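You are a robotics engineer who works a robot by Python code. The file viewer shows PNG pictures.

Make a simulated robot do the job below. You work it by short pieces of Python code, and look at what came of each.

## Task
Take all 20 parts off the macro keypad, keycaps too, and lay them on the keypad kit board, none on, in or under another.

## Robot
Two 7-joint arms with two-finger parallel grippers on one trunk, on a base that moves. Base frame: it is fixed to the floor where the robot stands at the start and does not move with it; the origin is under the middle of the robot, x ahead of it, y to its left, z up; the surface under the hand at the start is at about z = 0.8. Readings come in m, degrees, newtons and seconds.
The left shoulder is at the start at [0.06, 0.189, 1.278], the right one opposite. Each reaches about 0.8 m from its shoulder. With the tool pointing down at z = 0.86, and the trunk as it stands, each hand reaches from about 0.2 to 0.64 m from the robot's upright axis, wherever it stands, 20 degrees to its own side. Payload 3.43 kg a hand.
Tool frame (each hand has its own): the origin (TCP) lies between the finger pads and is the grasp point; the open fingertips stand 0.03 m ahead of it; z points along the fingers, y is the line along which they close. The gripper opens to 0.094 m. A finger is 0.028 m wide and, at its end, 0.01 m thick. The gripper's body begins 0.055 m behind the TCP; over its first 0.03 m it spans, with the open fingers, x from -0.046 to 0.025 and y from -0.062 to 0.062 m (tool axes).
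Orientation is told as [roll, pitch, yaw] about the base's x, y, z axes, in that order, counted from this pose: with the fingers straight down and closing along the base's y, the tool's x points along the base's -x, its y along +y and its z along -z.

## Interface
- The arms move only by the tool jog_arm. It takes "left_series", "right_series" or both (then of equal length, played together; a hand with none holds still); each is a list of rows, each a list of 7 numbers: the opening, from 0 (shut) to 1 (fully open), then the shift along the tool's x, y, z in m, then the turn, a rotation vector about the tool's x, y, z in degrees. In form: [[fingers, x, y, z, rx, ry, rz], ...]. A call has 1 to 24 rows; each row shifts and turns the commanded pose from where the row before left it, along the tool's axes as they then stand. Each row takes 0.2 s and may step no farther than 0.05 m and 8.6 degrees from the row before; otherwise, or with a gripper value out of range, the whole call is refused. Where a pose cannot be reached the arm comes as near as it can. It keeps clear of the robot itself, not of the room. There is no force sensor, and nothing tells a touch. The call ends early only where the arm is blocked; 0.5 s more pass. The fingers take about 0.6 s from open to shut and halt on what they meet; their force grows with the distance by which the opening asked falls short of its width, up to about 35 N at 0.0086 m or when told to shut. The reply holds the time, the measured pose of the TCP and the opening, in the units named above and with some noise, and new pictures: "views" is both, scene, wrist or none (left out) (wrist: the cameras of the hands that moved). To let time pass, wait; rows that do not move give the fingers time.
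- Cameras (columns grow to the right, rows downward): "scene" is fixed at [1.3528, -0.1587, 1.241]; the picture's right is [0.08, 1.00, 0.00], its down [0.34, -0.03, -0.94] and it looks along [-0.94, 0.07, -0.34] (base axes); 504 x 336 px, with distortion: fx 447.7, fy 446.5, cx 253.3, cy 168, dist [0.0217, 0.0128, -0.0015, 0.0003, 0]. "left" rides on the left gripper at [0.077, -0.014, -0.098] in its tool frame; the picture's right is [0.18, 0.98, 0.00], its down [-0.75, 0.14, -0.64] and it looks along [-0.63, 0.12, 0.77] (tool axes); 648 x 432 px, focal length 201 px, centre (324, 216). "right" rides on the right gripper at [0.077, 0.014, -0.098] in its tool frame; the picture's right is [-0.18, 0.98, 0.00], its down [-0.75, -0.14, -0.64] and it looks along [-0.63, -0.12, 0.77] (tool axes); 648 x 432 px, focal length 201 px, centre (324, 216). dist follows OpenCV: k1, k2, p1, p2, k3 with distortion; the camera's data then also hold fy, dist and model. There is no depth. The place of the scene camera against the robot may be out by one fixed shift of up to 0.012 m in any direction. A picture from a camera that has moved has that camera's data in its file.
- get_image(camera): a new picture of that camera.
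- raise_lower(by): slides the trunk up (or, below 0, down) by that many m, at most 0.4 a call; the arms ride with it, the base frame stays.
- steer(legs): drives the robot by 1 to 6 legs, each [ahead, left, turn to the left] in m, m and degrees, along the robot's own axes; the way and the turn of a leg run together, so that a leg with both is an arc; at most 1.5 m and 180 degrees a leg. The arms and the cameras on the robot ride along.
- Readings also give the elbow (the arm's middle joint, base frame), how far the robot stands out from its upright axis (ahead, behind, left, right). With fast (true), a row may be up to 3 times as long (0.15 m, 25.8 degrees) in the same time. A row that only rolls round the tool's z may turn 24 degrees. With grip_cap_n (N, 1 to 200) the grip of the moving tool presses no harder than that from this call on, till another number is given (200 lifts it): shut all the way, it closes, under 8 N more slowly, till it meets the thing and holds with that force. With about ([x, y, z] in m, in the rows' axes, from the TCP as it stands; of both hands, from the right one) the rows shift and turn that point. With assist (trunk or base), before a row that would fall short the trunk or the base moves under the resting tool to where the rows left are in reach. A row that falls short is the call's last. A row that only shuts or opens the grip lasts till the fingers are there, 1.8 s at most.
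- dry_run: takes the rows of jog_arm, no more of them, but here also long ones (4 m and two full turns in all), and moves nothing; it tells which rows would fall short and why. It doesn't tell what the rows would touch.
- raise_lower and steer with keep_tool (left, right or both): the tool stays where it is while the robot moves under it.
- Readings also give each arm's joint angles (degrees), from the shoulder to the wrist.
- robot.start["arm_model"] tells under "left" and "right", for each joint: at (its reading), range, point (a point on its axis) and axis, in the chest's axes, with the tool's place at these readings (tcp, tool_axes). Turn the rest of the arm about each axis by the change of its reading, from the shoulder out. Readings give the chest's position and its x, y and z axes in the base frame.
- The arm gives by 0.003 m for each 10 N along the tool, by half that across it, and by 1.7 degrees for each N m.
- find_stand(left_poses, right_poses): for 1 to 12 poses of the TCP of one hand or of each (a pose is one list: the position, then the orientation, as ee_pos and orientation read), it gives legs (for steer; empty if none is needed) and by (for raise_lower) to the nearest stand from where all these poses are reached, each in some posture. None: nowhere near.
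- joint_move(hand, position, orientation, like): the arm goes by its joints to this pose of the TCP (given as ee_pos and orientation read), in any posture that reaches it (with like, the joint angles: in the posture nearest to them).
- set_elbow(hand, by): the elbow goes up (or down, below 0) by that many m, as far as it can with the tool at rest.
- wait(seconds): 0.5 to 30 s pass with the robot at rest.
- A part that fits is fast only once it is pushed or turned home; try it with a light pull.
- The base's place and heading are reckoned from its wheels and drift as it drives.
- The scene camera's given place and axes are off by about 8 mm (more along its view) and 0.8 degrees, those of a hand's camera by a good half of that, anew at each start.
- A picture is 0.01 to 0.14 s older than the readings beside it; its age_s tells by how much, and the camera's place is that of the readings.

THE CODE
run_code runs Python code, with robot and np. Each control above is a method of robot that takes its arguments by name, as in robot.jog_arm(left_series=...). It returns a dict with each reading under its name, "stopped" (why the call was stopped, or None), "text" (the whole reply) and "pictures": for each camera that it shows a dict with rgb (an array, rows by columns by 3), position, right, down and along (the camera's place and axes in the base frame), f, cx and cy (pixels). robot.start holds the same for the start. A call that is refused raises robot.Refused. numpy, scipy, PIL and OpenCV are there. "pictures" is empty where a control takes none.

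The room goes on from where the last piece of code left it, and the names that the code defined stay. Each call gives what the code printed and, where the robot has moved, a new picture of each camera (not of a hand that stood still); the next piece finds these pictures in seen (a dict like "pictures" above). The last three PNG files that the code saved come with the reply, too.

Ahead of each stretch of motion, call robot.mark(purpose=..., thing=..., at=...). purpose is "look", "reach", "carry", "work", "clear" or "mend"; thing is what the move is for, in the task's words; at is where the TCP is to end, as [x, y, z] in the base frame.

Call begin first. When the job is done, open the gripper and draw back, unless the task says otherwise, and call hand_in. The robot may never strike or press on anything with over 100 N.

Request:
begin()

```text
The code runs in /workdir/runs/start0.
time_s: 0.0
left_ee_pos: [0.4115, 0.0447, 1.1434]
left_orientation: [0.1, 0.1, 0.0]
left_finger_gap: 0.0938
left_joint angles: [-22.3, 20.8, 15.4, 103.7, 0.0, 40.1, 22.3]
left_elbow: [0.2233, 0.1211, 1.532]
right_ee_pos: [0.2808, -0.3037, 1.1415]
right_orientation: [0.0, 0.1, 0.0]
right_finger_gap: 0.0937
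right_joint angles: [27.5, 1.6, 19.8, 131.7, 0.0, 27.0, -27.5]
right_elbow: [0.1434, -0.2311, 1.573]
trunk travel left (down, up): [-0.85, 0.14]
robot x, y, heading: [-0.0008, -0.0022, -0.1]
stands out: [0.464, 0.23, 0.273, 0.366]
chest position: [0.0009, -0.0015, 1.2784]
chest axes: [[1.0, 0.0, -0.0011], [0.0, 1.0, 0.0007], [0.0011, -0.0007, 1.0]]
at 0 s; pictures: scene, right, left
```

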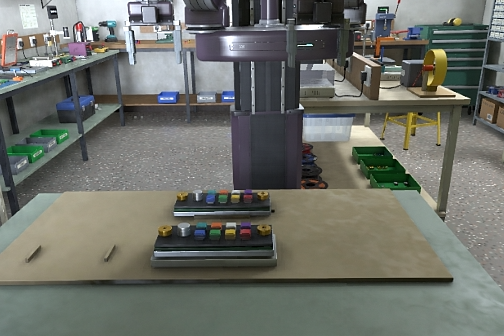

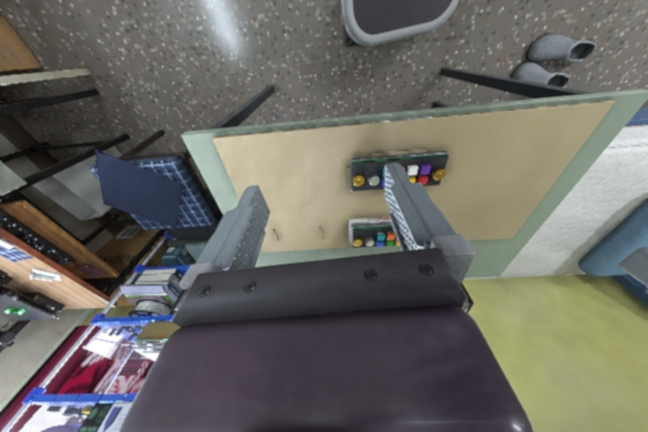

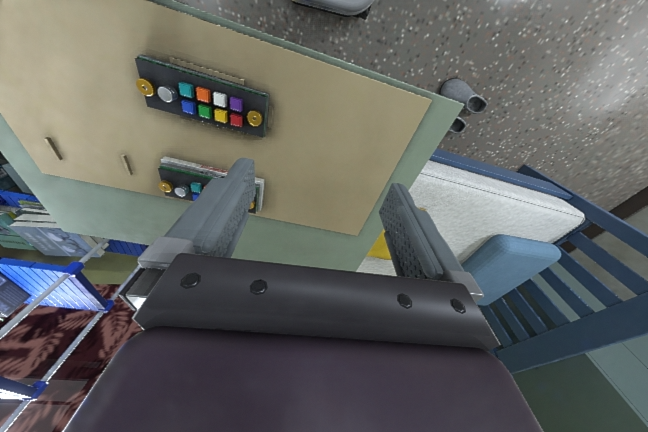

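```python
from PIL import Image
import cv2, json
print(robot.start.keys())
print(robot.start['text'])
for k,p in robot.start['pictures'].items():
    print(k,{a:b for a,b in p.items() if a!='rgb'})
def crop(p,box,s,name):
    im=Image.fromarray(np.asarray(p['rgb']).astype(np.uint8)).crop(box)
    im=im.resize((int(im.width*s),int(im.height*s)),Image.BICUBIC); im.save(name)
P=robot.start['pictures']
crop(P['scene'],(130,170,300,290),7,'a.png')
crop(P['left'],(120,40,290,220),6,'b.png')
crop(P['right'],(330,135,470,260),8,'c.png')
print(robot.start['arm_model'])
```

```text
dict_keys(['stopped', 'text', 'time_s', 'left_ee_pos', 'left_orientation', 'left_finger_gap', 'left_joint angles', 'left_elbow', 'right_ee_pos', 'right_orientation', 'right_finger_gap', 'right_joint angles', 'right_elbow', 'trunk travel left (down, up)', 'robot x, y, heading', 'stands out', 'chest position', 'chest axes', 'pictures', 'arm_model'])
time_s: 0.0
left_ee_pos: [0.4115, 0.0447, 1.1434]
left_orientation: [0.1, 0.1, 0.0]
left_finger_gap: 0.0938
left_joint angles: [-22.3, 20.8, 15.4, 103.7, 0.0, 40.1, 22.3]
left_elbow: [0.2233, 0.1211, 1.532]
right_ee_pos: [0.2808, -0.3037, 1.1415]
right_orientation: [0.0, 0.1, 0.0]
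right_finger_gap: 0.0937
right_joint angles: [27.5, 1.6, 19.8, 131.7, 0.0, 27.0, -27.5]
right_elbow: [0.1434, -0.2311, 1.573]
trunk travel left (down, up): [-0.85, 0.14]
robot x, y, heading: [-0.0008, -0.0022, -0.1]
stands out: [0.464, 0.23, 0.273, 0.366]
chest position: [0.0009, -0.0015, 1.2784]
chest axes: [[1.0, 0.0, -0.0011], [0.0, 1.0, 0.0007], [0.0011, -0.0007, 1.0]]
scene {'position': array([ 1.3528, -0.1587,  1.241 ]), 'right': array([0.0791, 0.9969, 0.    ]), 'down': array([ 0.3392, -0.0269, -0.9403]), 'along': array([-0.9374,  0.0744, -0.3403]), 'f': 447.7, 'cx': 253.3, 'cy': 168.0, 'fy': 446.5, 'dist': array([ 0.0217,  0.0128, -0.0015,  0.0003,  0.    ]), 'model': 'radial', 'age_s': 0.03}
right {'position': array([ 0.2017, -0.2897,  1.2391]), 'right': array([ 1.841e-01,  9.829e-01, -1.000e-04]), 'down': array([ 0.755 , -0.1413,  0.6404]), 'along': array([ 0.6294, -0.118 , -0.768 ]), 'f': 200.9, 'cx': 324.0, 'cy': 216.0, 'age_s': 0.043}
left {'position': array([0.3351, 0.0308, 1.2402]), 'right': array([-1.850e-01,  9.827e-01,  9.000e-04]), 'down': array([0.7542, 0.1414, 0.6411]), 'along': array([ 0.6299,  0.1192, -0.7675]), 'f': 200.9, 'cx': 324.0, 'cy': 216.0, 'age_s': 0.027}
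{'left': {'at': [-22.33, 20.8, 15.41, 103.71, 0.0, 40.08, 22.34], 'range': [[-129.0, 129.0], [-18.0, 155.0], [-26.0, 95.0], [2.0, 147.0], [-164.0, 164.0], [-115.0, 55.0], [-172.0, 172.0]], 'point': [[0.0587, 0.1897, -0.0997], [0.0586, 0.1897, 0.0003], [0.1106, 0.1684, 0.1488], [0.2231, 0.1222, 0.2566], [0.2993, 0.0909, 0.2128], [0.409, 0.0458, 0.0722], [0.409, 0.0458, 0.0022]], 'axis': [[-0.0011, 0.0007, 1.0], [0.38, 0.925, -0.0002], [0.38, 0.925, -0.0002], [0.38, 0.925, -0.0002], [-0.5964, 0.2452, 0.7644], [0.38, 0.925, -0.0002], [-0.0011, 0.0007, 1.0]], 'slides': [False, False, False, False, False, False, False], 'tcp': [0.4092, 0.0457, -0.1328], 'tool_axes': [[-1.0, 0.0, -0.0011], [0.0, 1.0, -0.0007], [0.0011, -0.0007, -1.0]]}, 'right': {'at': [27.51, 1.55, 19.75, 131.74, 0.0, 26.95, -27.52], 'range': [[-129.0, 129.0], [-18.0, 155.0], [-26.0, 95.0], [2.0, 147.0], [-164.0, 164.0], [-115.0, 55.0], [-172.0, 172.0]], 'point': [[0.0587, -0.188, -0.0994], [0.0586, -0.1879, 0.0006], [0.0623, -0.1898, 0.1593], [0.1419, -0.2313, 0.2947], [0.2042, -0.2637, 0.2334], [0.2783, -0.3023, 0.0696], [0.2784, -0.3024, -0.0004]], 'axis': [[0.0011, -0.0007, -1.0], [0.4619, 0.8869, -0.0001], [0.4619, 0.8869, -0.0001], [0.4619, 0.8869, -0.0001], [0.403, -0.21, -0.8908], [0.4619, 0.8869, -0.0001], [0.0011, -0.0007, -1.0]], 'slides': [False, False, False, False, False, False, False], 'tcp': [0.2786, -0.3025, -0.1354], 'tool_axes': [[-1.0, -0.0001, -0.0011], [-0.0001, 1.0, -0.0007], [0.0011, -0.0007, -1.0]]}}
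at 0 s; pictures: a.png, b.png, c.png
```

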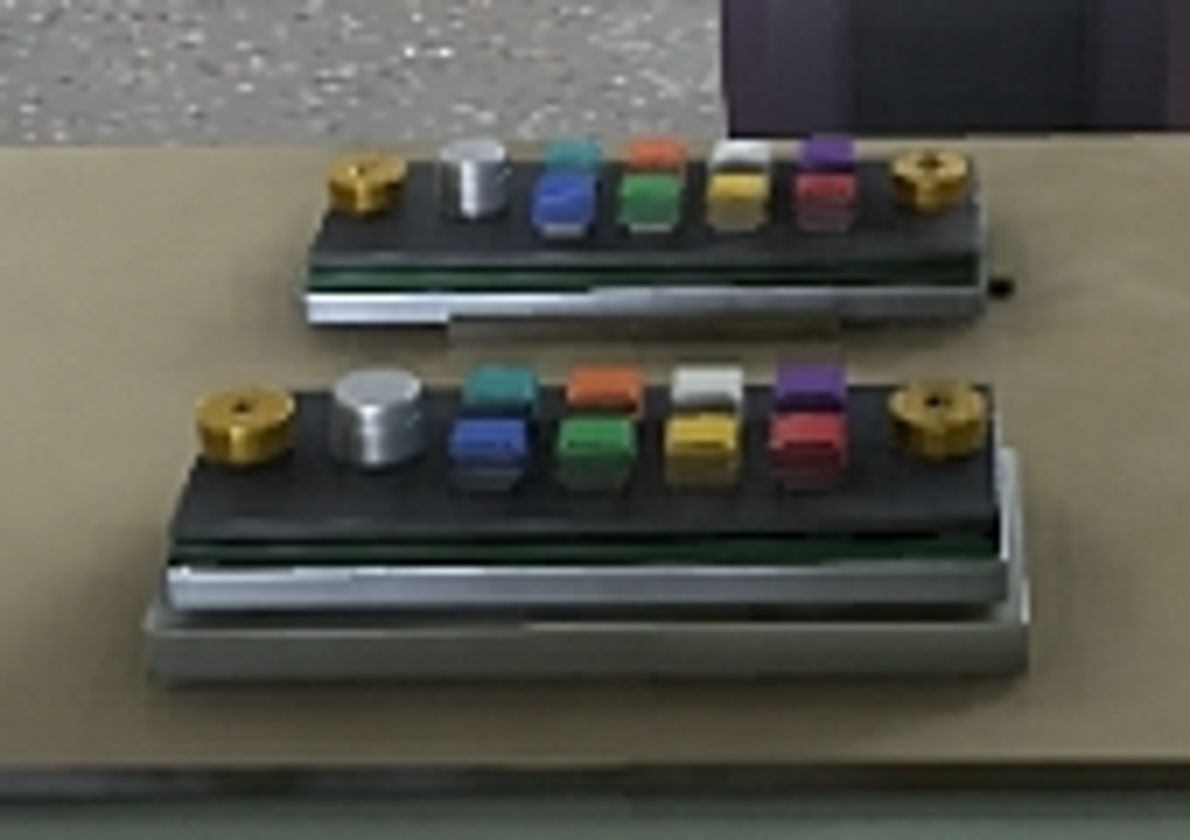

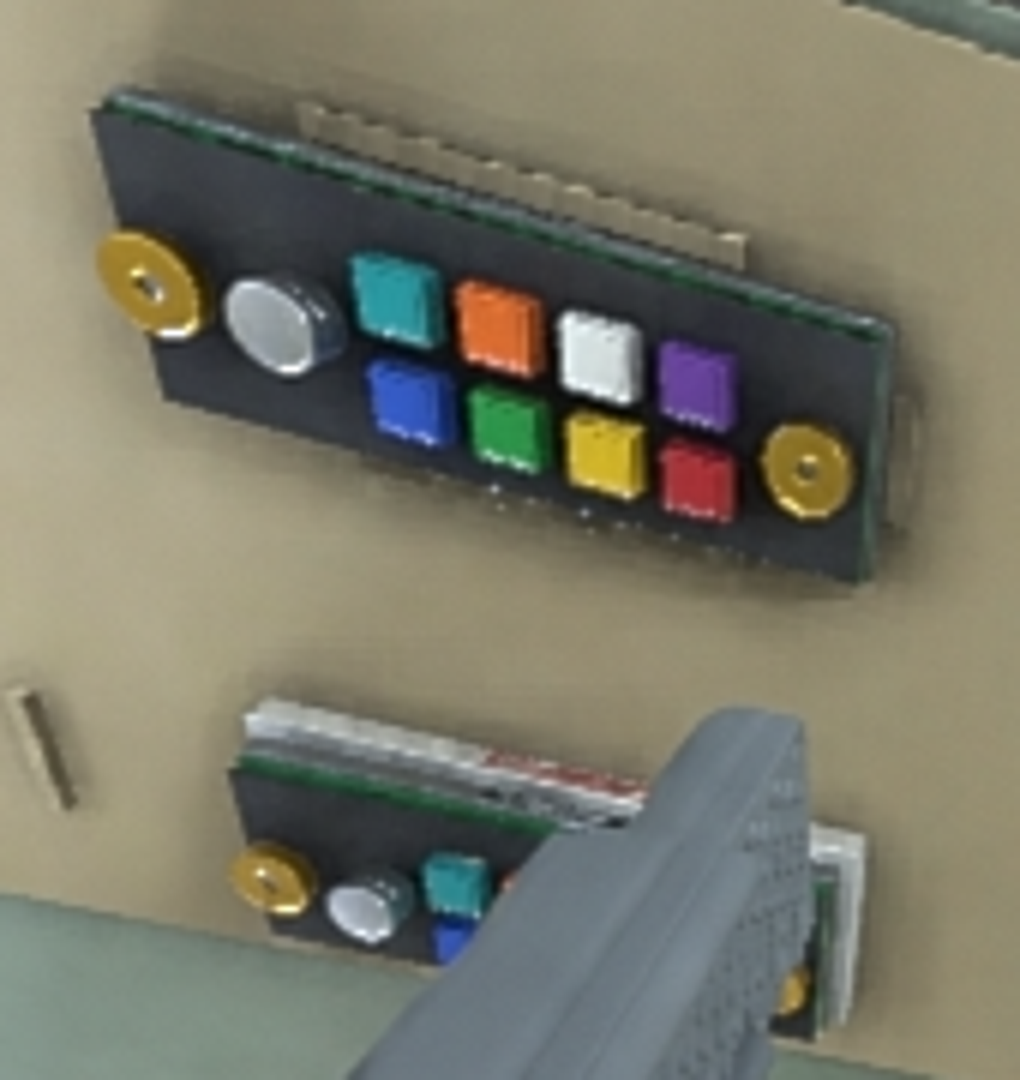

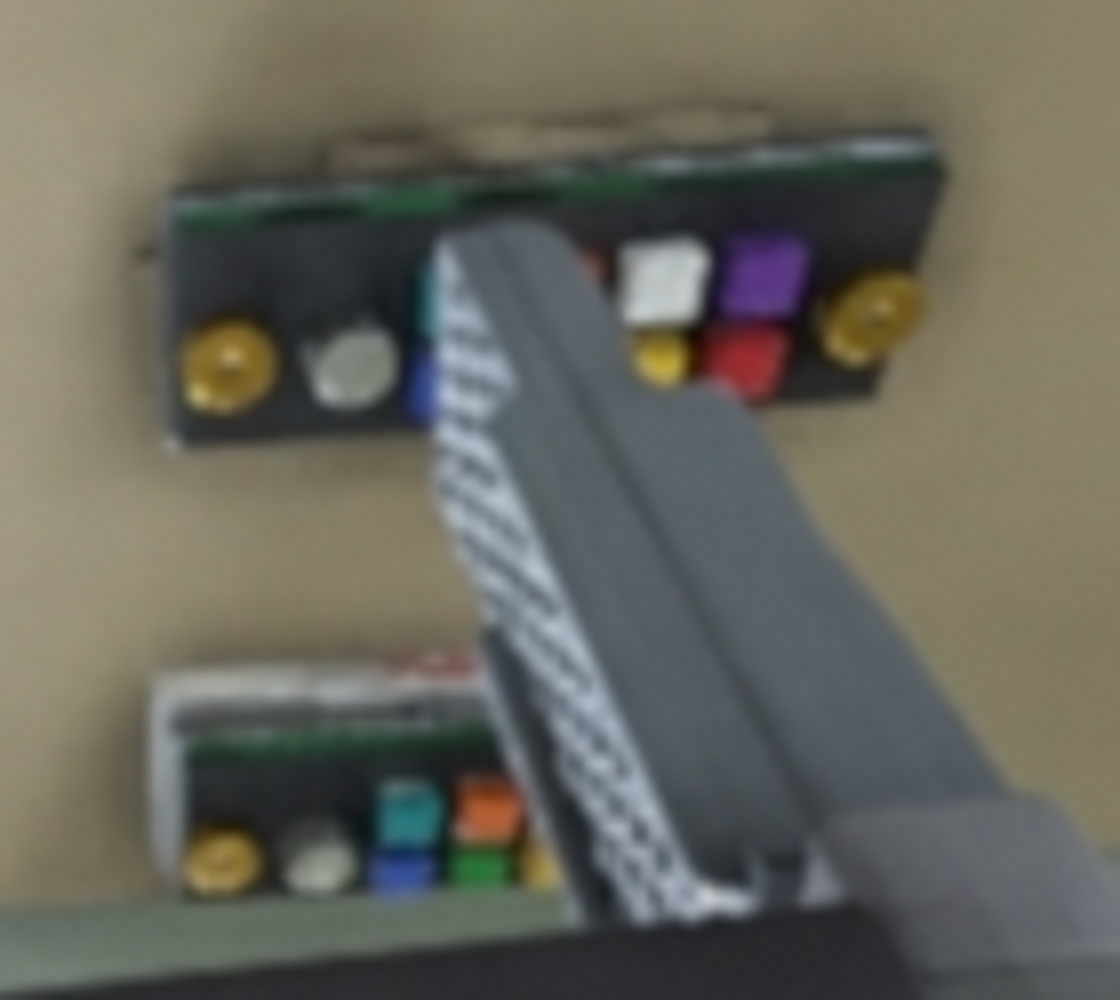

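```python
def ray(p,u,v):
    if 'dist' in p and p['dist'] is not None:
        K=np.array([[p['f'],0,p['cx']],[0,p.get('fy',p['f']),p['cy']],[0,0,1]])
        x,y=cv2.undistortPoints(np.array([[[u,v]]],float),K,np.array(p['dist']))[0,0]
    else:
        x,y=(u-p['cx'])/p['f'],(v-p['cy'])/p['f']
    d=np.array(p['along'])+x*np.array(p['right'])+y*np.array(p['down'])
    return np.array(p['position']),d/np.linalg.norm(d)
def onz(p,u,v,z):
    o,d=ray(p,u,v); return o+d*(z-o[2])/d[2]
def proj(p,X):
    X=np.atleast_2d(X)-np.array(p['position'])
    c=np.stack([X@np.array(p['right']),X@np.array(p['down']),X@np.array(p['along'])],1)
    if 'dist' in p and p['dist'] is not None:
        K=np.array([[p['f'],0,p['cx']],[0,p.get('fy',p['f']),p['cy']],[0,0,1]])
        return cv2.projectPoints(c,np.zeros(3),np.zeros(3),K,np.array(p['dist']))[0][:,0]
    return np.stack([p['cx']+p['f']*c[:,0]/c[:,2],p['cy']+p['f']*c[:,1]/c[:,2]],1)
def tri(obs):
    A=np.zeros((3,3));b=np.zeros(3)
    for p,u,v in obs:
        o,d=ray(p,u,v);M=np.eye(3)-np.outer(d,d);A+=M;b+=M@o
    X=np.linalg.solve(A,b)
    return X,[np.round(proj(p,X)[0]-[u,v],1) for p,u,v in obs]
np.set_printoptions(precision=4,suppress=True,linewidth=160)
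S,L,R=P['scene'],P['left'],P['right']
s=lambda x,y:(S,130+x/7,170+y/7)
l=lambda x,y:(L,120+x/6,40+y/6)
r=lambda x,y:(R,330+x/8,135+y/8)
print('nutR',tri([s(366,170),l(148,286),r(228,368)]))
print('nutL',tri([s(931,163),l(808,470),r(875,320)]))
print('knob',tri([s(473,150),l(268,325),r(357,368)]))
print('white',tri([s(740,150),l(596,358),r(665,282)]))
print('purple',tri([s(828,148),l(696,385),r(768,275)]))
print('red',tri([s(826,183),l(697,482),r(750,362)]))
print('plate c',tri([s(308,257),l(165,400),r(175,445)]))
print('plate c',tri([s(980,250),l(860,582),r(878,395)]))
print('sample nutR',tri([s(243,405),l(268,882),r(222,862)]))
print('rib', tri([(S,108,253),(L,127,165),(R,322,232)]))
print('rib', tri([(S,33,254),(L,53,149),(R,276,235)]))
print('board', tri([(S,453,278),(L,360,234)]), tri([(S,392,190),(L,431,99),(R,614,101)]))
for (u,v) in [(214,138),(614,101),(514,238),(262,252)]: print(onz(R,u,v,0.8))
crop(S,(0,160,504,336),3,'a.png')
crop(L,(0,0,480,260),3,'b.png')
crop(R,(160,70,648,290),3,'c.png')
```

```text
nutR (array([ 0.437 , -0.2495,  0.8504]), [array([-3.1,  0.5]), array([-0.1, -1.1]), array([3.2, 0. ])])
nutL (array([ 0.4538, -0.0739,  0.8507]), [array([-3.6,  1.9]), array([-0.3,  0.3]), array([ 5. , -0.4])])
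knob (array([ 0.4395, -0.2158,  0.8569]), [array([-3.1,  0.6]), array([ 0.1, -0.8]), array([3.2, 0. ])])
white (array([ 0.4333, -0.1321,  0.8496]), [array([-3.1,  1.4]), array([-0.2, -0.7]), array([4. , 0.1])])
purple (array([ 0.4357, -0.1047,  0.8499]), [array([-3.4,  1.6]), array([-0.1, -0.3]), array([ 4.5, -0.1])])
red (array([ 0.4624, -0.1067,  0.8497]), [array([-3.2,  1.5]), array([-0. , -0.4]), array([4. , 0.1])])
plate c (array([ 0.4701, -0.2656,  0.8361]), [array([-3.2,  0.5]), array([-0.2, -1.8]), array([3. , 0.5])])
plate c (array([ 0.4891, -0.0619,  0.8366]), [array([-3.5,  1.9]), array([-0.2, -0. ]), array([ 4.4, -0. ])])
sample nutR (array([ 0.6229, -0.2666,  0.8645]), [array([-3.5,  0.9]), array([-0.7, -1.5]), array([2.9, 0.6])])
rib (array([ 0.614 , -0.3699,  0.814 ]), [array([-1.6,  0.1]), array([ 0.2, -1.8]), array([1., 1.])])
rib (array([ 0.6016, -0.5079,  0.8135]), [array([-2.5, -0.8]), array([ 1.2, -2.3]), array([1.2, 1. ])])
board (array([0.7385, 0.2204, 0.8115]), [array([-2. ,  0.8]), array([0.9, 0.6])]) (array([0.3749, 0.2465, 0.8107]), [array([-4.6,  3.3]), array([0.9, 3.5]), array([ 9.7, -2.6])])
[ 0.3034 -0.5494  0.8   ]
[0.3809 0.245  0.8   ]
[0.7592 0.2111 0.8   ]
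[ 0.6775 -0.5899  0.8   ]
at 0 s; pictures: a.png, b.png, c.png
```

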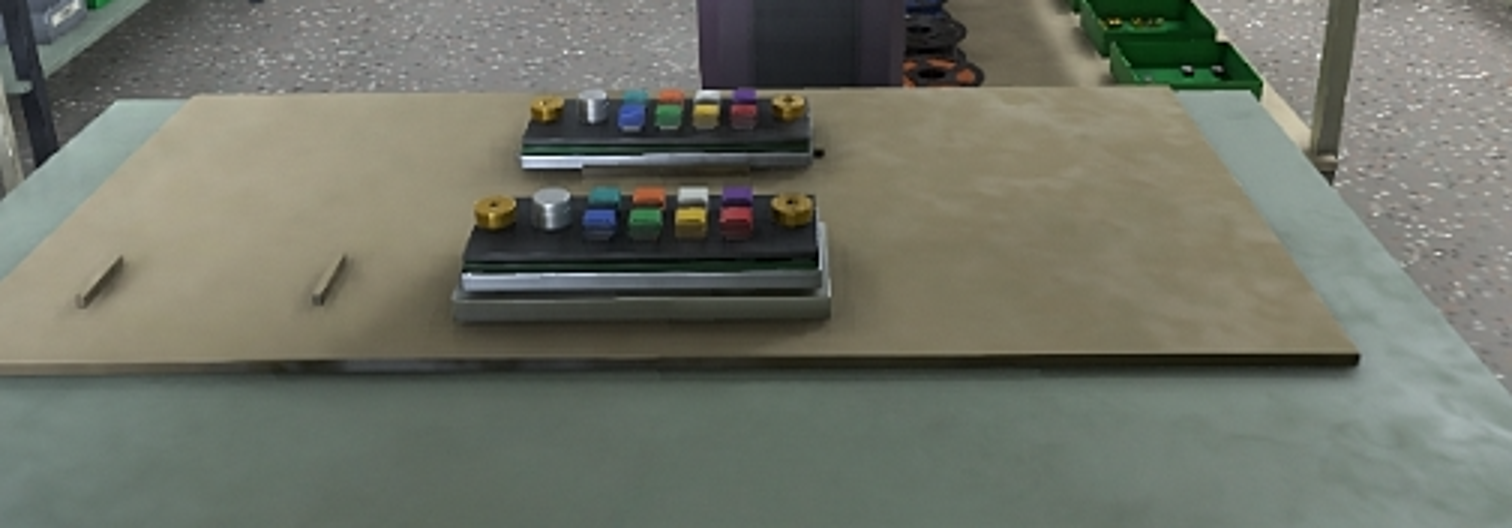

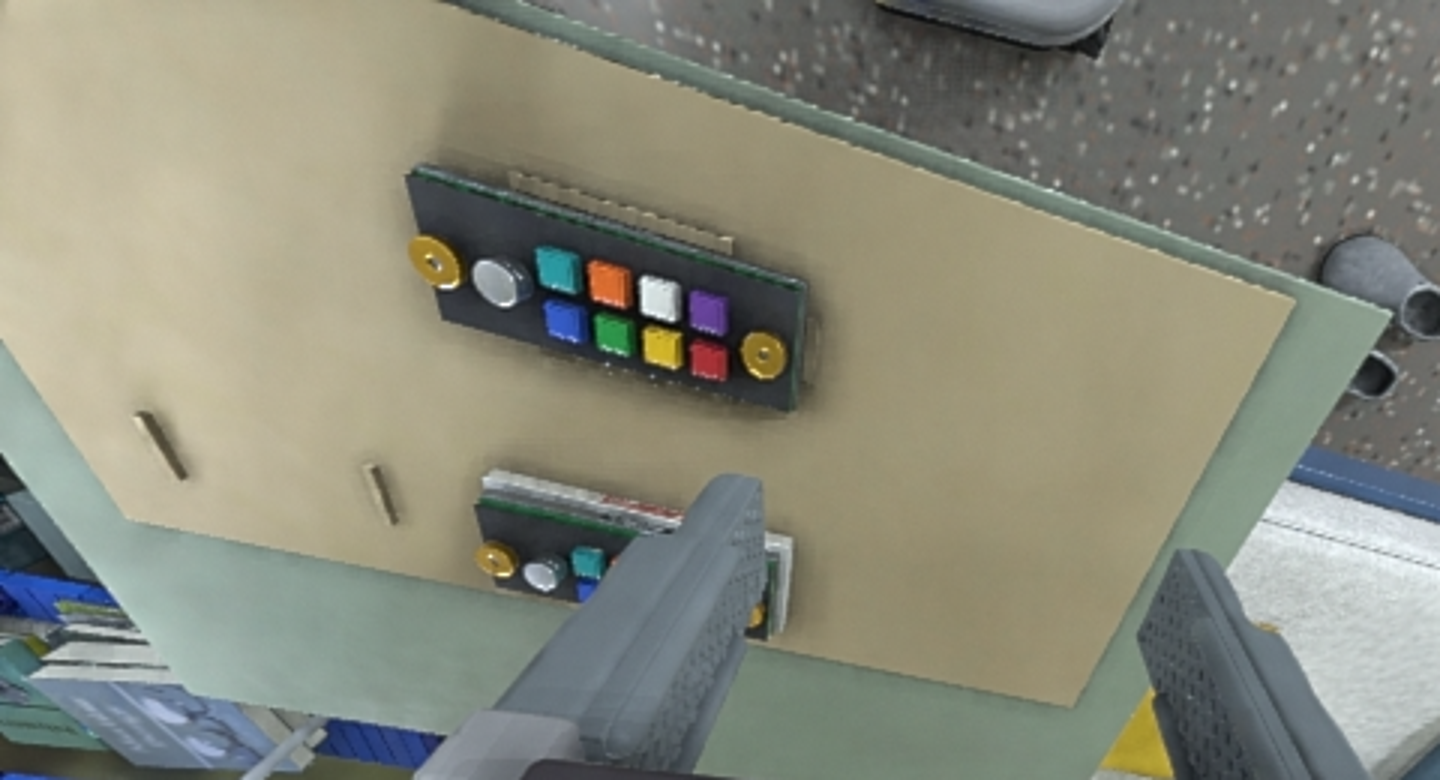

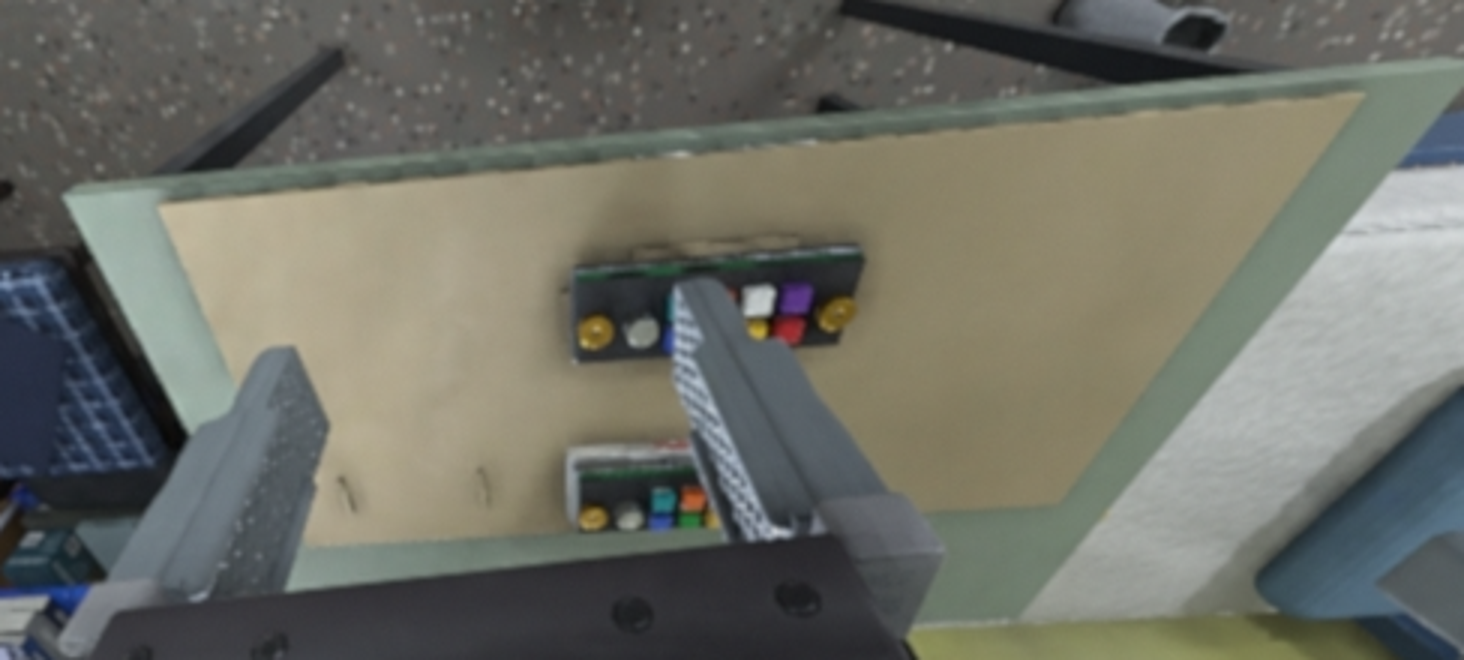

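```python
import time
from scipy.spatial.transform import Rotation as Rot, Slerp
R0=np.diag([-1.,1,-1])
def Rm(rpy): return Rot.from_euler('xyz',rpy,degrees=True).as_matrix()@R0
def rpy(Rt): return Rot.from_matrix(Rt@R0).as_euler('xyz',degrees=True)
last=dict(robot.start)
def meas(h,r=None):
    r=r or last
    return np.array(r[h+'_ee_pos'],float),Rm(r[h+'_orientation'])
def rows_from(p,Rt,poses):
    rows=[]
    for q,Rq,g in poses:
        d=Rt.T@(np.array(q)-p); w=Rot.from_matrix(Rt.T@Rq).as_rotvec(degrees=True)
        rows.append([float(g),*map(float,d),*map(float,w)]); p=np.array(q,float);Rt=Rq
    return rows
for h,q in [('left',(0.4395,-0.216,0.878)),('left',(0.437,-0.2495,0.875)),('left',(0.455,-0.187,0.865)),('left',(0.6,0.0,0.84)),('left',(0.6,0.15,0.84)),('right',(0.4395,-0.216,0.878)),('right',(0.61,-0.44,0.85))]:
    p,Rt=meas(h)
    r=robot.dry_run(**{h+'_series':rows_from(p,Rt,[(q,Rm([0,0,-5.5]),0.5)])})
    print(h,q,r['text'][:600])
ims=[robot.get_image(camera='left') for i in range(4)]
print(ims[0]['text']); 
for r in ims: print(r.get('left_ee_pos'), r['pictures']['left']['position'], r['pictures']['left']['along'])
```

```text
left (0.4395, -0.216, 0.878) every row is in reach
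left (0.437, -0.2495, 0.875) left hand would fall short: row 1 (row 1: joint 6 at its end (1 is at the shoulder); short by 0.03 m and 0.0 degrees; no clear posture reaches the last pose from here; it does with the base 0.0 m ahead and -0.1 to the left; it does with the tool turned by [-23.0, -19.0, 0.0] degrees about the base axes; with assist the robot looks for a place from which the rows are in reach)
left (0.455, -0.187, 0.865) every row is in reach
left (0.6, 0.0, 0.84) left hand would fall short: row 1 (row 1: joint 6 at its end (1 is at the shoulder); short by 0.032 m and 0.0 degrees; no clear posture reaches the last pose from here; it does with the base 0.1 m ahead and 0.0 to the left; it does with the tool turned by [-3.0, -30.0, 0.0] degrees about the base axes; with assist the robot looks for a place from which the rows are in reach)
left (0.6, 0.15, 0.84) every row is in reach
right (0.4395, -0.216, 0.878) every row is in reach
right (0.61, -0.44, 0.85) right hand would fall short: row 1 (row 1: joint 6 at its end (1 is at the shoulder); short by 0.058 m and 1.0 degrees; no clear posture reaches the last pose from here; it does with the base 0.1 m ahead and 0.0 to the left and the trunk moved by -0.15; with assist the robot looks for a place from which the rows are in reach)
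taken
None [0.3351 0.0308 1.2402] [ 0.6299  0.1192 -0.7675]
None [0.3351 0.0308 1.2402] [ 0.6299  0.1192 -0.7675]
None [0.3351 0.0308 1.2402] [ 0.6299  0.1192 -0.7675]
None [0.3351 0.0308 1.2402] [ 0.6299  0.1192 -0.7675]
at 0 s; pictures: scene
```

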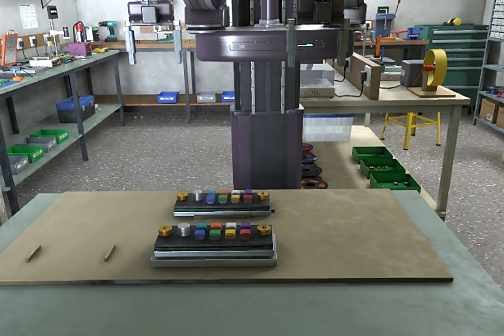

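```python
import pickle
cmd={h:[*meas(h),1.0] for h in ('left','right')}
for h in cmd: cmd[h][1]=Rm([0,0,0])
LOG=[]
def send(hp,views='both',**kw):
    # hp: {hand: list of (pos,R,g)}
    global last
    n=max(len(v) for v in hp.values())
    args={}
    for h,v in hp.items():
        v=list(v)+[v[-1]]*(n-len(v))
        args[h+'_series']=rows_from(cmd[h][0],cmd[h][1],v)
    r=robot.jog_arm(views=views,**args,**kw)
    for h,v in hp.items(): cmd[h]=[np.array(v[-1][0],float),v[-1][1],v[-1][2]]
    last=r; LOG.append(r)
    for h in hp:
        p,Rt=meas(h,r)
        print(h,'t',r['time_s'],'pos',p,'err mm',np.round((p-cmd[h][0])*1e3,1),'ori',r[h+'_orientation'],'gap',r[h+'_finger_gap'],'stopped',r['stopped'])
    return r
def line(h,q,ori=None,g=None,n=None,step=0.04,start=None,ease=True):
    p,Rt,g0=start if start is not None else cmd[h]
    q=np.array(q,float); Rq=Rt if ori is None else Rm(ori); g=g0 if g is None else g
    w=Rot.from_matrix(Rt.T@Rq).as_rotvec()
    if n is None:
        n=max(1,int(np.ceil(max(np.linalg.norm(q-p)/step,np.degrees(np.linalg.norm(w))/7)*(1.25 if ease else 1))))
    out=[]
    for i in range(1,n+1):
        t=i/n
        if ease: t=0.5*t+0.5*(3*t*t-2*t**3)
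        out.append((p+(q-p)*t,Rt@Rot.from_rotvec(w*t).as_matrix(),g0+(g-g0)*t))
    return out
def snap(cam,n=4):
    ps=[robot.get_image(camera=cam)['pictures'][cam] for i in range(n)]
    p=dict(ps[-1]); p['rgb']=np.mean([np.asarray(q['rgb'],float) for q in ps],0); 
    if cam!='scene': p['tcp']=meas(cam); p['gap']=last[cam+'_finger_gap']; p['cmd']=list(cmd[cam])
    return p
V={}
V['L0']=snap('left'); V['R0']=snap('right'); V['S0']=snap('scene',8)
robot.mark(purpose='reach',thing='purple keycap',at=[0.436,-0.105,0.872])
r=send({'left':line('left',(0.43,-0.075,0.99),[0,0,-5.5],1.0)})
V['L1']=snap('left')
crop(V['L1'],(100,20,460,300),4,'a.png')
```

```text
left t 2.6 pos [ 0.4281 -0.0762  0.9923] err mm [-1.9 -1.2  2.3] ori [-0.1, 0.0, -5.4] gap 0.0938 stopped None
at 3 s; pictures: scene, left, a.png
```

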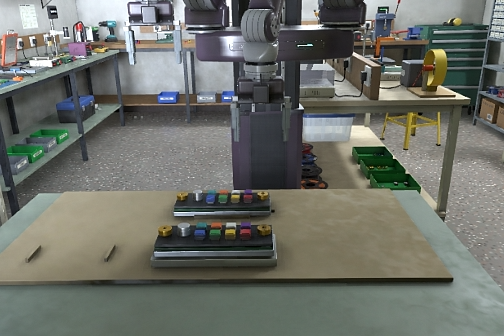

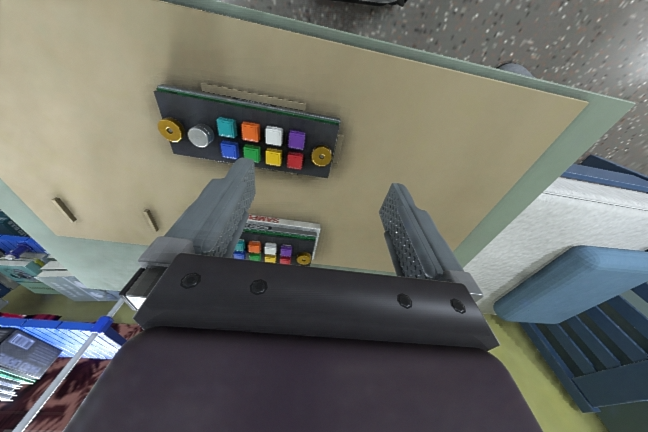

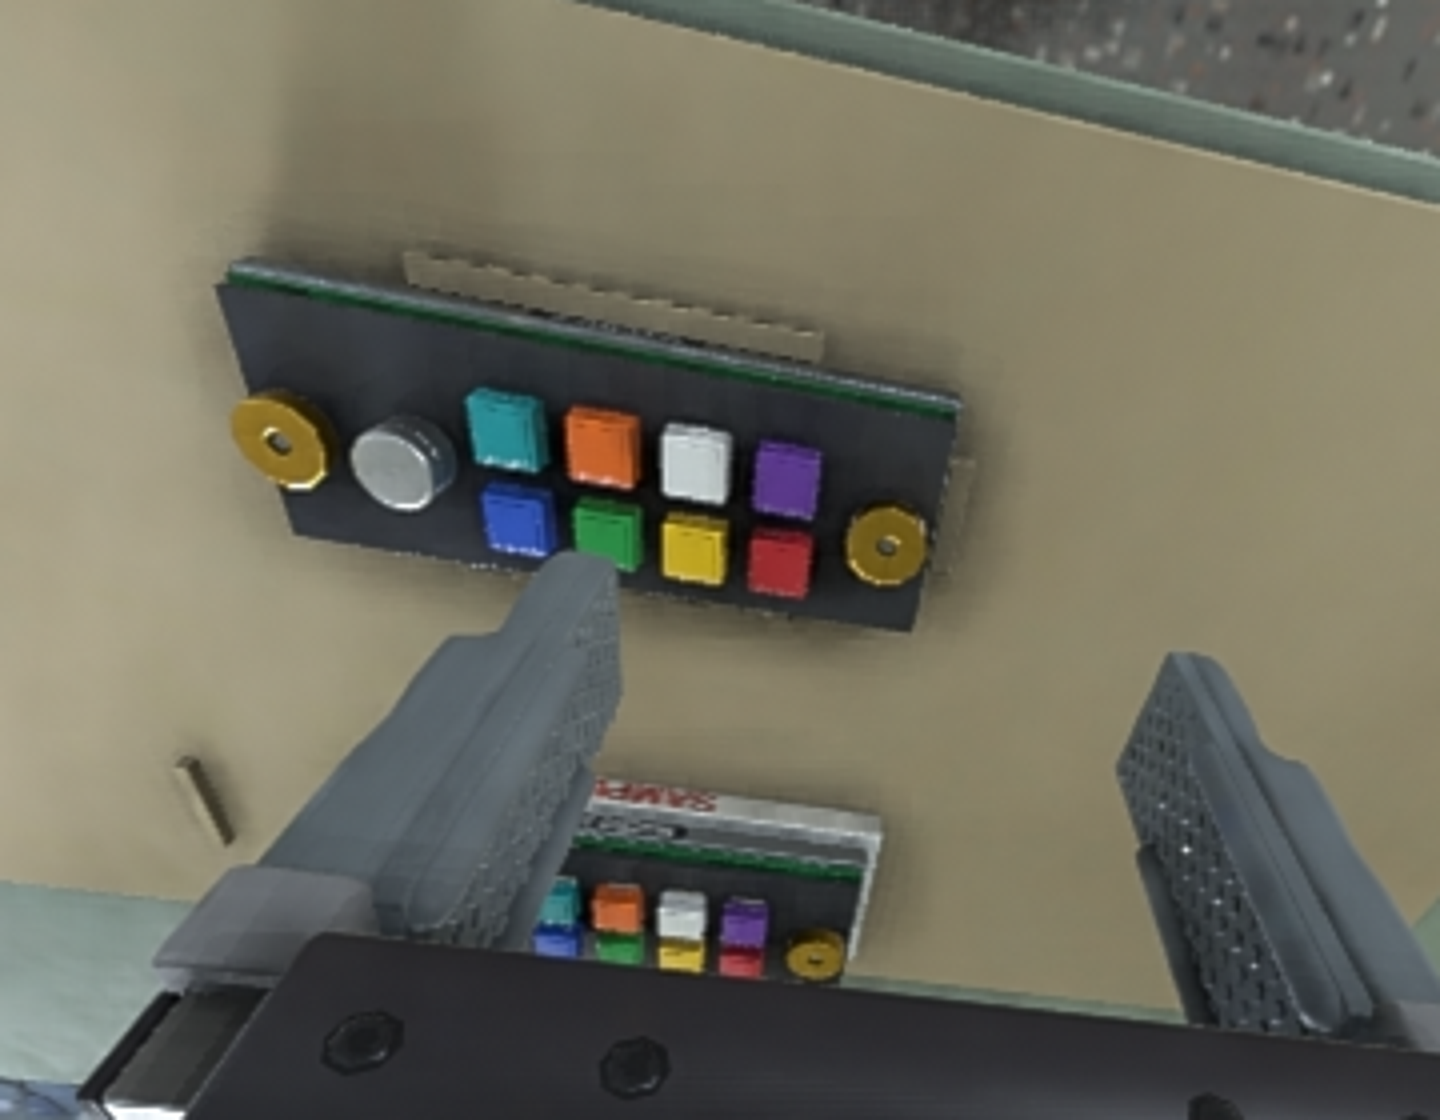

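```python
print(r['text'])
print(V['L1']['position'],V['L1']['along'], r['pictures']['left']['position'])
r=send({'left':line('left',(0.437,-0.102,0.905),[0,0,-5.5],0.9)})
print(r['text'])
V['L2']=snap('left')
crop(V['L2'],(100,40,440,300),4,'a.png')
crop(snap('scene'),(130,130,330,290),6,'b.png')
```

```text
time_s: 2.6
left_ee_pos: [0.4281, -0.0762, 0.9923]
left_orientation: [-0.1, 0.0, -5.4]
left_finger_gap: 0.0938
left_joint angles: [-35.6, 49.4, 17.8, 81.5, 0.2, 31.0, 30.0]
left_elbow: [0.2889, 0.0278, 1.4073]
right_ee_pos: [0.281, -0.3037, 1.1416]
right_orientation: [0.1, 0.1, 0.0]
right_finger_gap: 0.0937
right_joint angles: [27.4, 1.5, 19.7, 131.7, 0.0, 27.1, -27.4]
right_elbow: [0.1434, -0.2311, 1.573]
left joints allow a turn about the tool's z of: [200.0, -140.0]
trunk travel left (down, up): [-0.85, 0.14]
robot x, y, heading: [-0.0008, -0.0022, -0.1]
stands out: [0.482, 0.23, 0.279, 0.366]
chest position: [0.0011, -0.002, 1.2784]
chest axes: [[1.0, 0.0, -0.0012], [0.0, 1.0, 0.0011], [0.0012, -0.0011, 1.0]]
[ 0.3485 -0.0823  1.0876] [ 0.6402  0.0556 -0.7662] [ 0.3485 -0.0823  1.0876]
left t 4.1 pos [ 0.4364 -0.1029  0.9065] err mm [-0.6 -0.9  1.5] ori [0.1, 0.1, -5.3] gap 0.0847 stopped None
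time_s: 4.1
left_ee_pos: [0.4364, -0.1029, 0.9065]
left_orientation: [0.1, 0.1, -5.3]
left_finger_gap: 0.0847
left_joint angles: [-37.6, 66.2, 16.1, 67.3, 0.0, 30.5, 32.2]
left_elbow: [0.3031, 0.0002, 1.3306]
right_ee_pos: [0.2808, -0.304, 1.1414]
right_orientation: [0.1, 0.1, 0.0]
right_finger_gap: 0.0937
right_joint angles: [27.5, 1.5, 19.7, 131.8, 0.0, 27.0, -27.5]
right_elbow: [0.1435, -0.2326, 1.5713]
left joints allow a turn about the tool's z of: [200.0, -140.0]
trunk travel left (down, up): [-0.85, 0.14]
robot x, y, heading: [-0.0008, -0.0022, -0.1]
stands out: [0.492, 0.23, 0.279, 0.367]
chest position: [0.0025, -0.0012, 1.2775]
chest axes: [[1.0, 0.0, -0.0014], [0.0, 1.0, 0.0012], [0.0014, -0.0012, 1.0]]
at 4 s; pictures: scene, left, a.png, b.png
```

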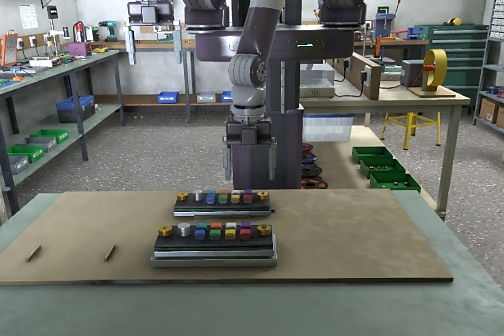

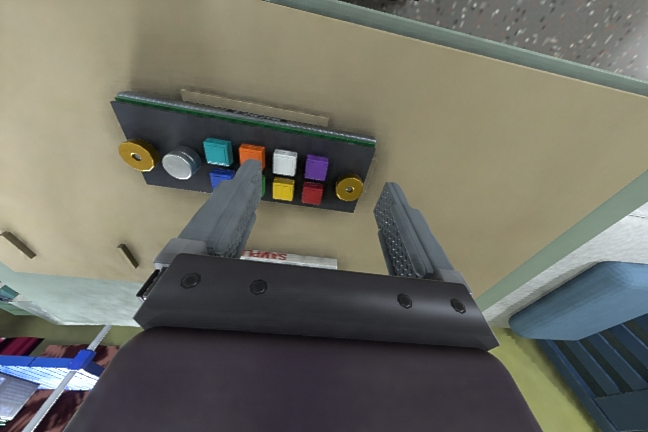

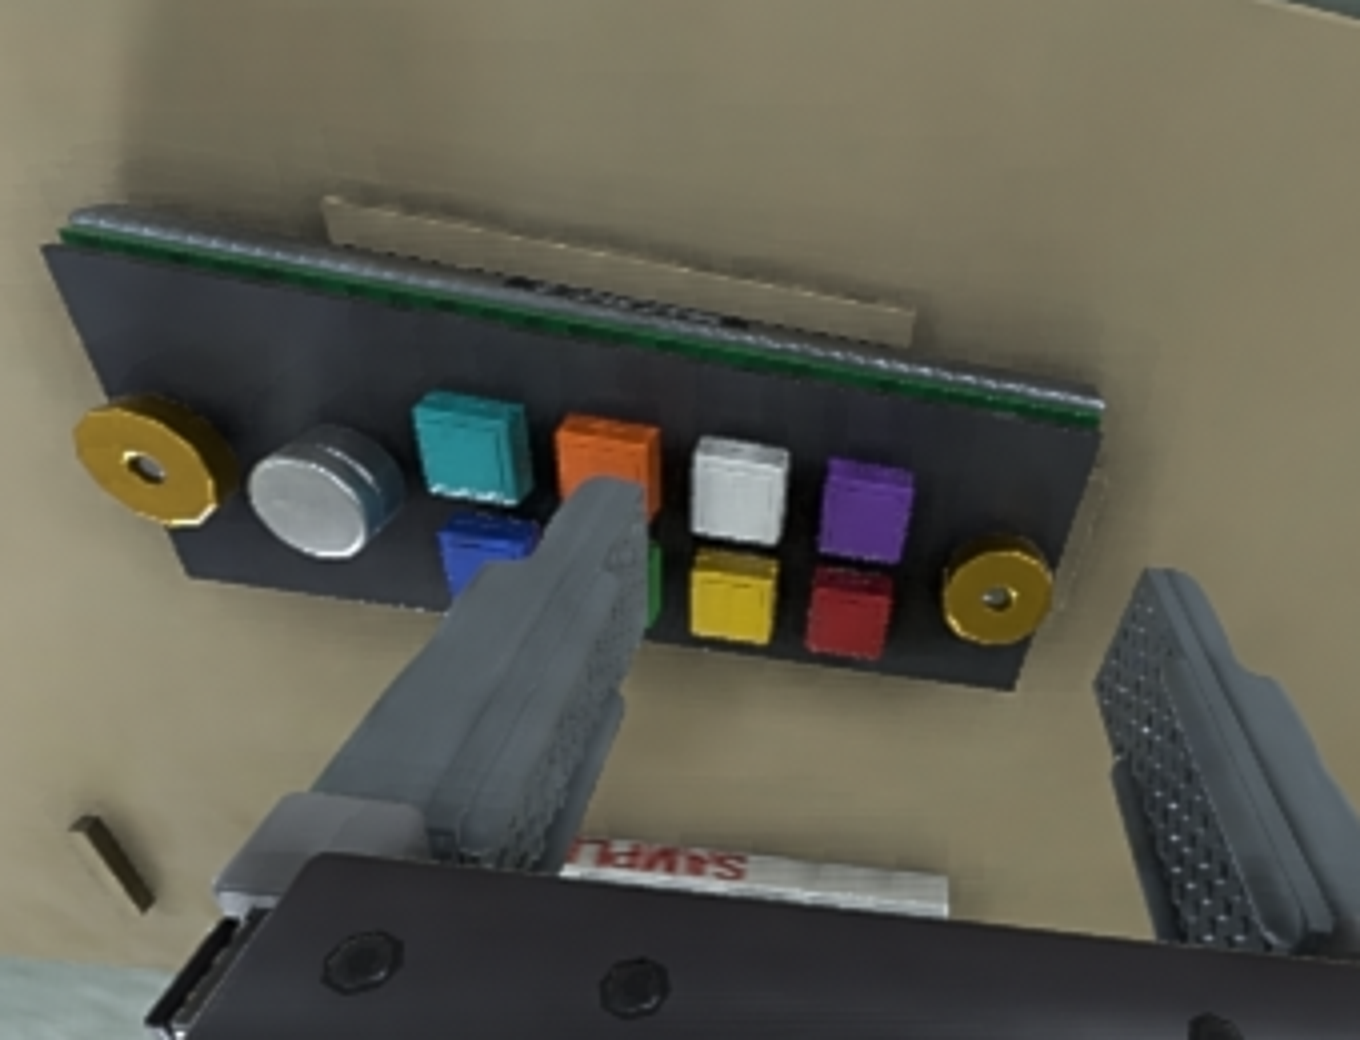

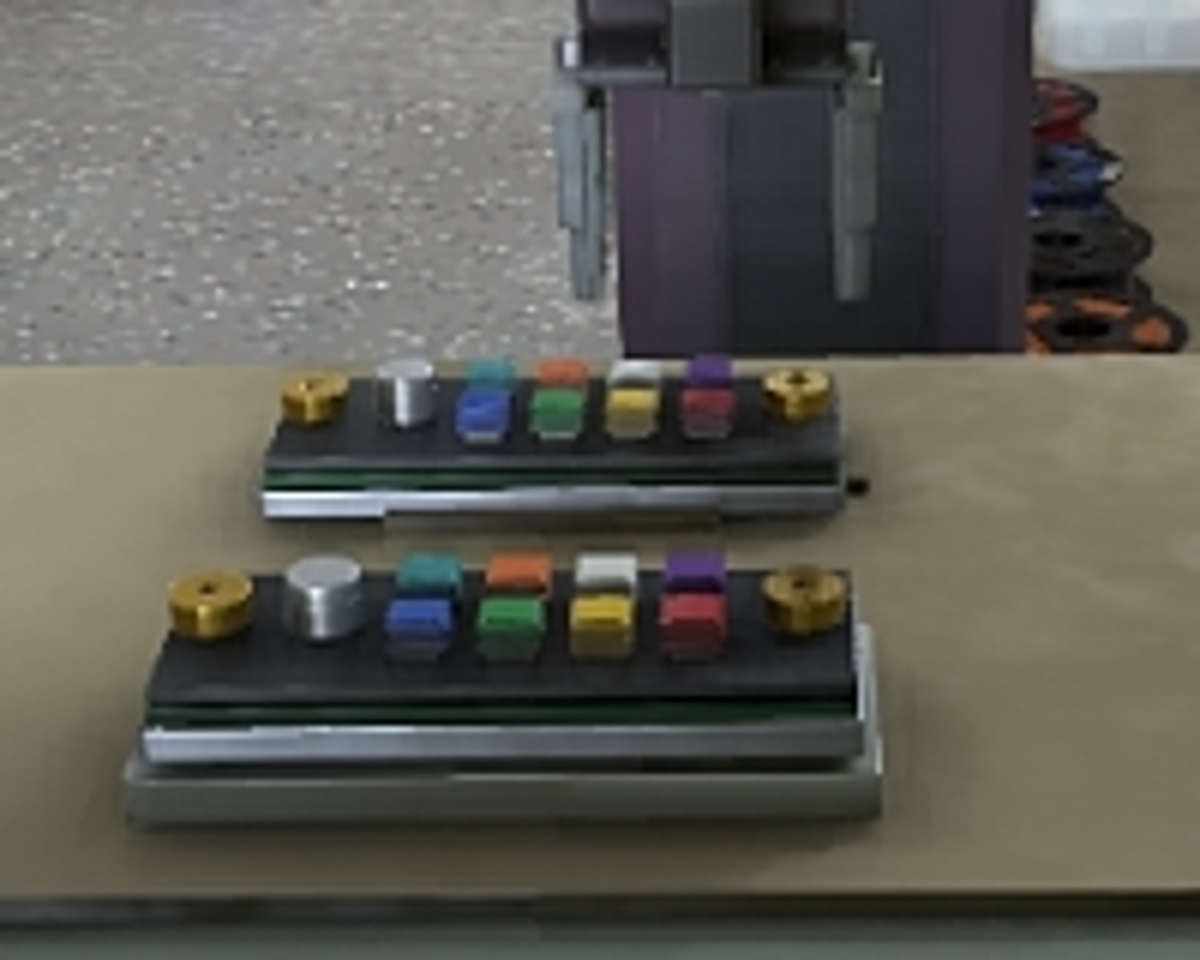

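```python
from PIL import ImageDraw
def zoom(p,box,s,name,pts=None,segs=None,gamma=1.0,grid=10):
    a=np.asarray(p['rgb'],float)
    a=255*(np.clip(a,0,255)/255)**gamma
    x0,y0,x1,y1=box
    M=np.array([[s,0,-x0*s+(s-1)/2],[0,s,-y0*s+(s-1)/2]],float)
    im=cv2.warpAffine(a.astype(np.float32),M,(int((x1-x0)*s),int((y1-y0)*s)),flags=cv2.INTER_CUBIC)
    im=Image.fromarray(np.clip(im,0,255).astype(np.uint8)); d=ImageDraw.Draw(im)
    f=lambda q:((q[0]-x0)*s,(q[1]-y0)*s)   # continuous coords, pixel i spans i..i+1
    if grid:
        for x in range((x0//grid+1)*grid,x1,grid): d.line([f((x,y0)),(f((x,y0))[0],8)],fill=(255,255,0)); d.text((f((x,y0))[0]+2,8),str(x),fill=(255,255,0))
        for y in range((y0//grid+1)*grid,y1,grid): d.line([f((x0,y)),(8,f((x0,y))[1])],fill=(255,255,0)); d.text((10,f((x0,y))[1]-4),str(y),fill=(255,255,0))
    if pts is not None:
        for q in pts: x,y=f(q); d.ellipse([x-2,y-2,x+2,y+2],fill=(255,0,255))
    if segs is not None:
        for sg in segs: d.line([f(q) for q in sg],fill=(0,255,255),width=1)
    if name: im.save(name)
    return im
zoom(V['L2'],(265,135,375,220),12,'a.png',gamma=0.7)
zoom(V['L2'],(100,85,275,205),8,'b.png',gamma=0.7)
zoom(V['L2'],(360,170,440,260),12,'c.png',gamma=0.7)
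p=V['L2']; tp,tR=p['tcp']
print(tR.T@(p['position']-tp), tR.T@p['right'],tR.T@p['down'],tR.T@p['along'])
for k in ('L0','L1'):
    p=V[k]; tp,tR=p['tcp']
    print(tR.T@(p['position']-tp), tR.T@p['right'],tR.T@p['down'],tR.T@p['along'])
p=V['L2']; tp,tR=p['tcp']
for sy in (-1,1):
    for sx in (1,-1):
        print(sx,sy,proj(p,tp+tR@np.array([sx*0.014,sy*0.0847/2,0.03])),proj(p,tp+tR@np.array([sx*0.014,sy*(0.0847/2+0.01),0.03])))
```

```text
[ 0.0784 -0.0124 -0.0978] [ 0.1805  0.9835 -0.0014] [-0.7558  0.1378 -0.64  ] [-0.6293  0.1166  0.7683]
[ 0.0766 -0.0137 -0.0967] [0.185  0.9827 0.0011] [-0.7531  0.1425 -0.6422] [-0.6312  0.1179  0.7666]
[ 0.0787 -0.0137 -0.0953] [0.183 0.983 0.001] [-0.753   0.141  -0.6428] [-0.6321  0.1169  0.766 ]
1 -1 [[262.7214 160.7407]] [[247.4516 158.1953]]
-1 -1 [[263.1421 194.9225]] [[249.6493 192.9354]]
1 1 [[382.2176 180.6607]] [[395.2611 182.835 ]]
-1 1 [[369.6738 210.6116]] [[381.4042 212.3392]]
at 4 s; pictures: a.png, b.png, c.png
```

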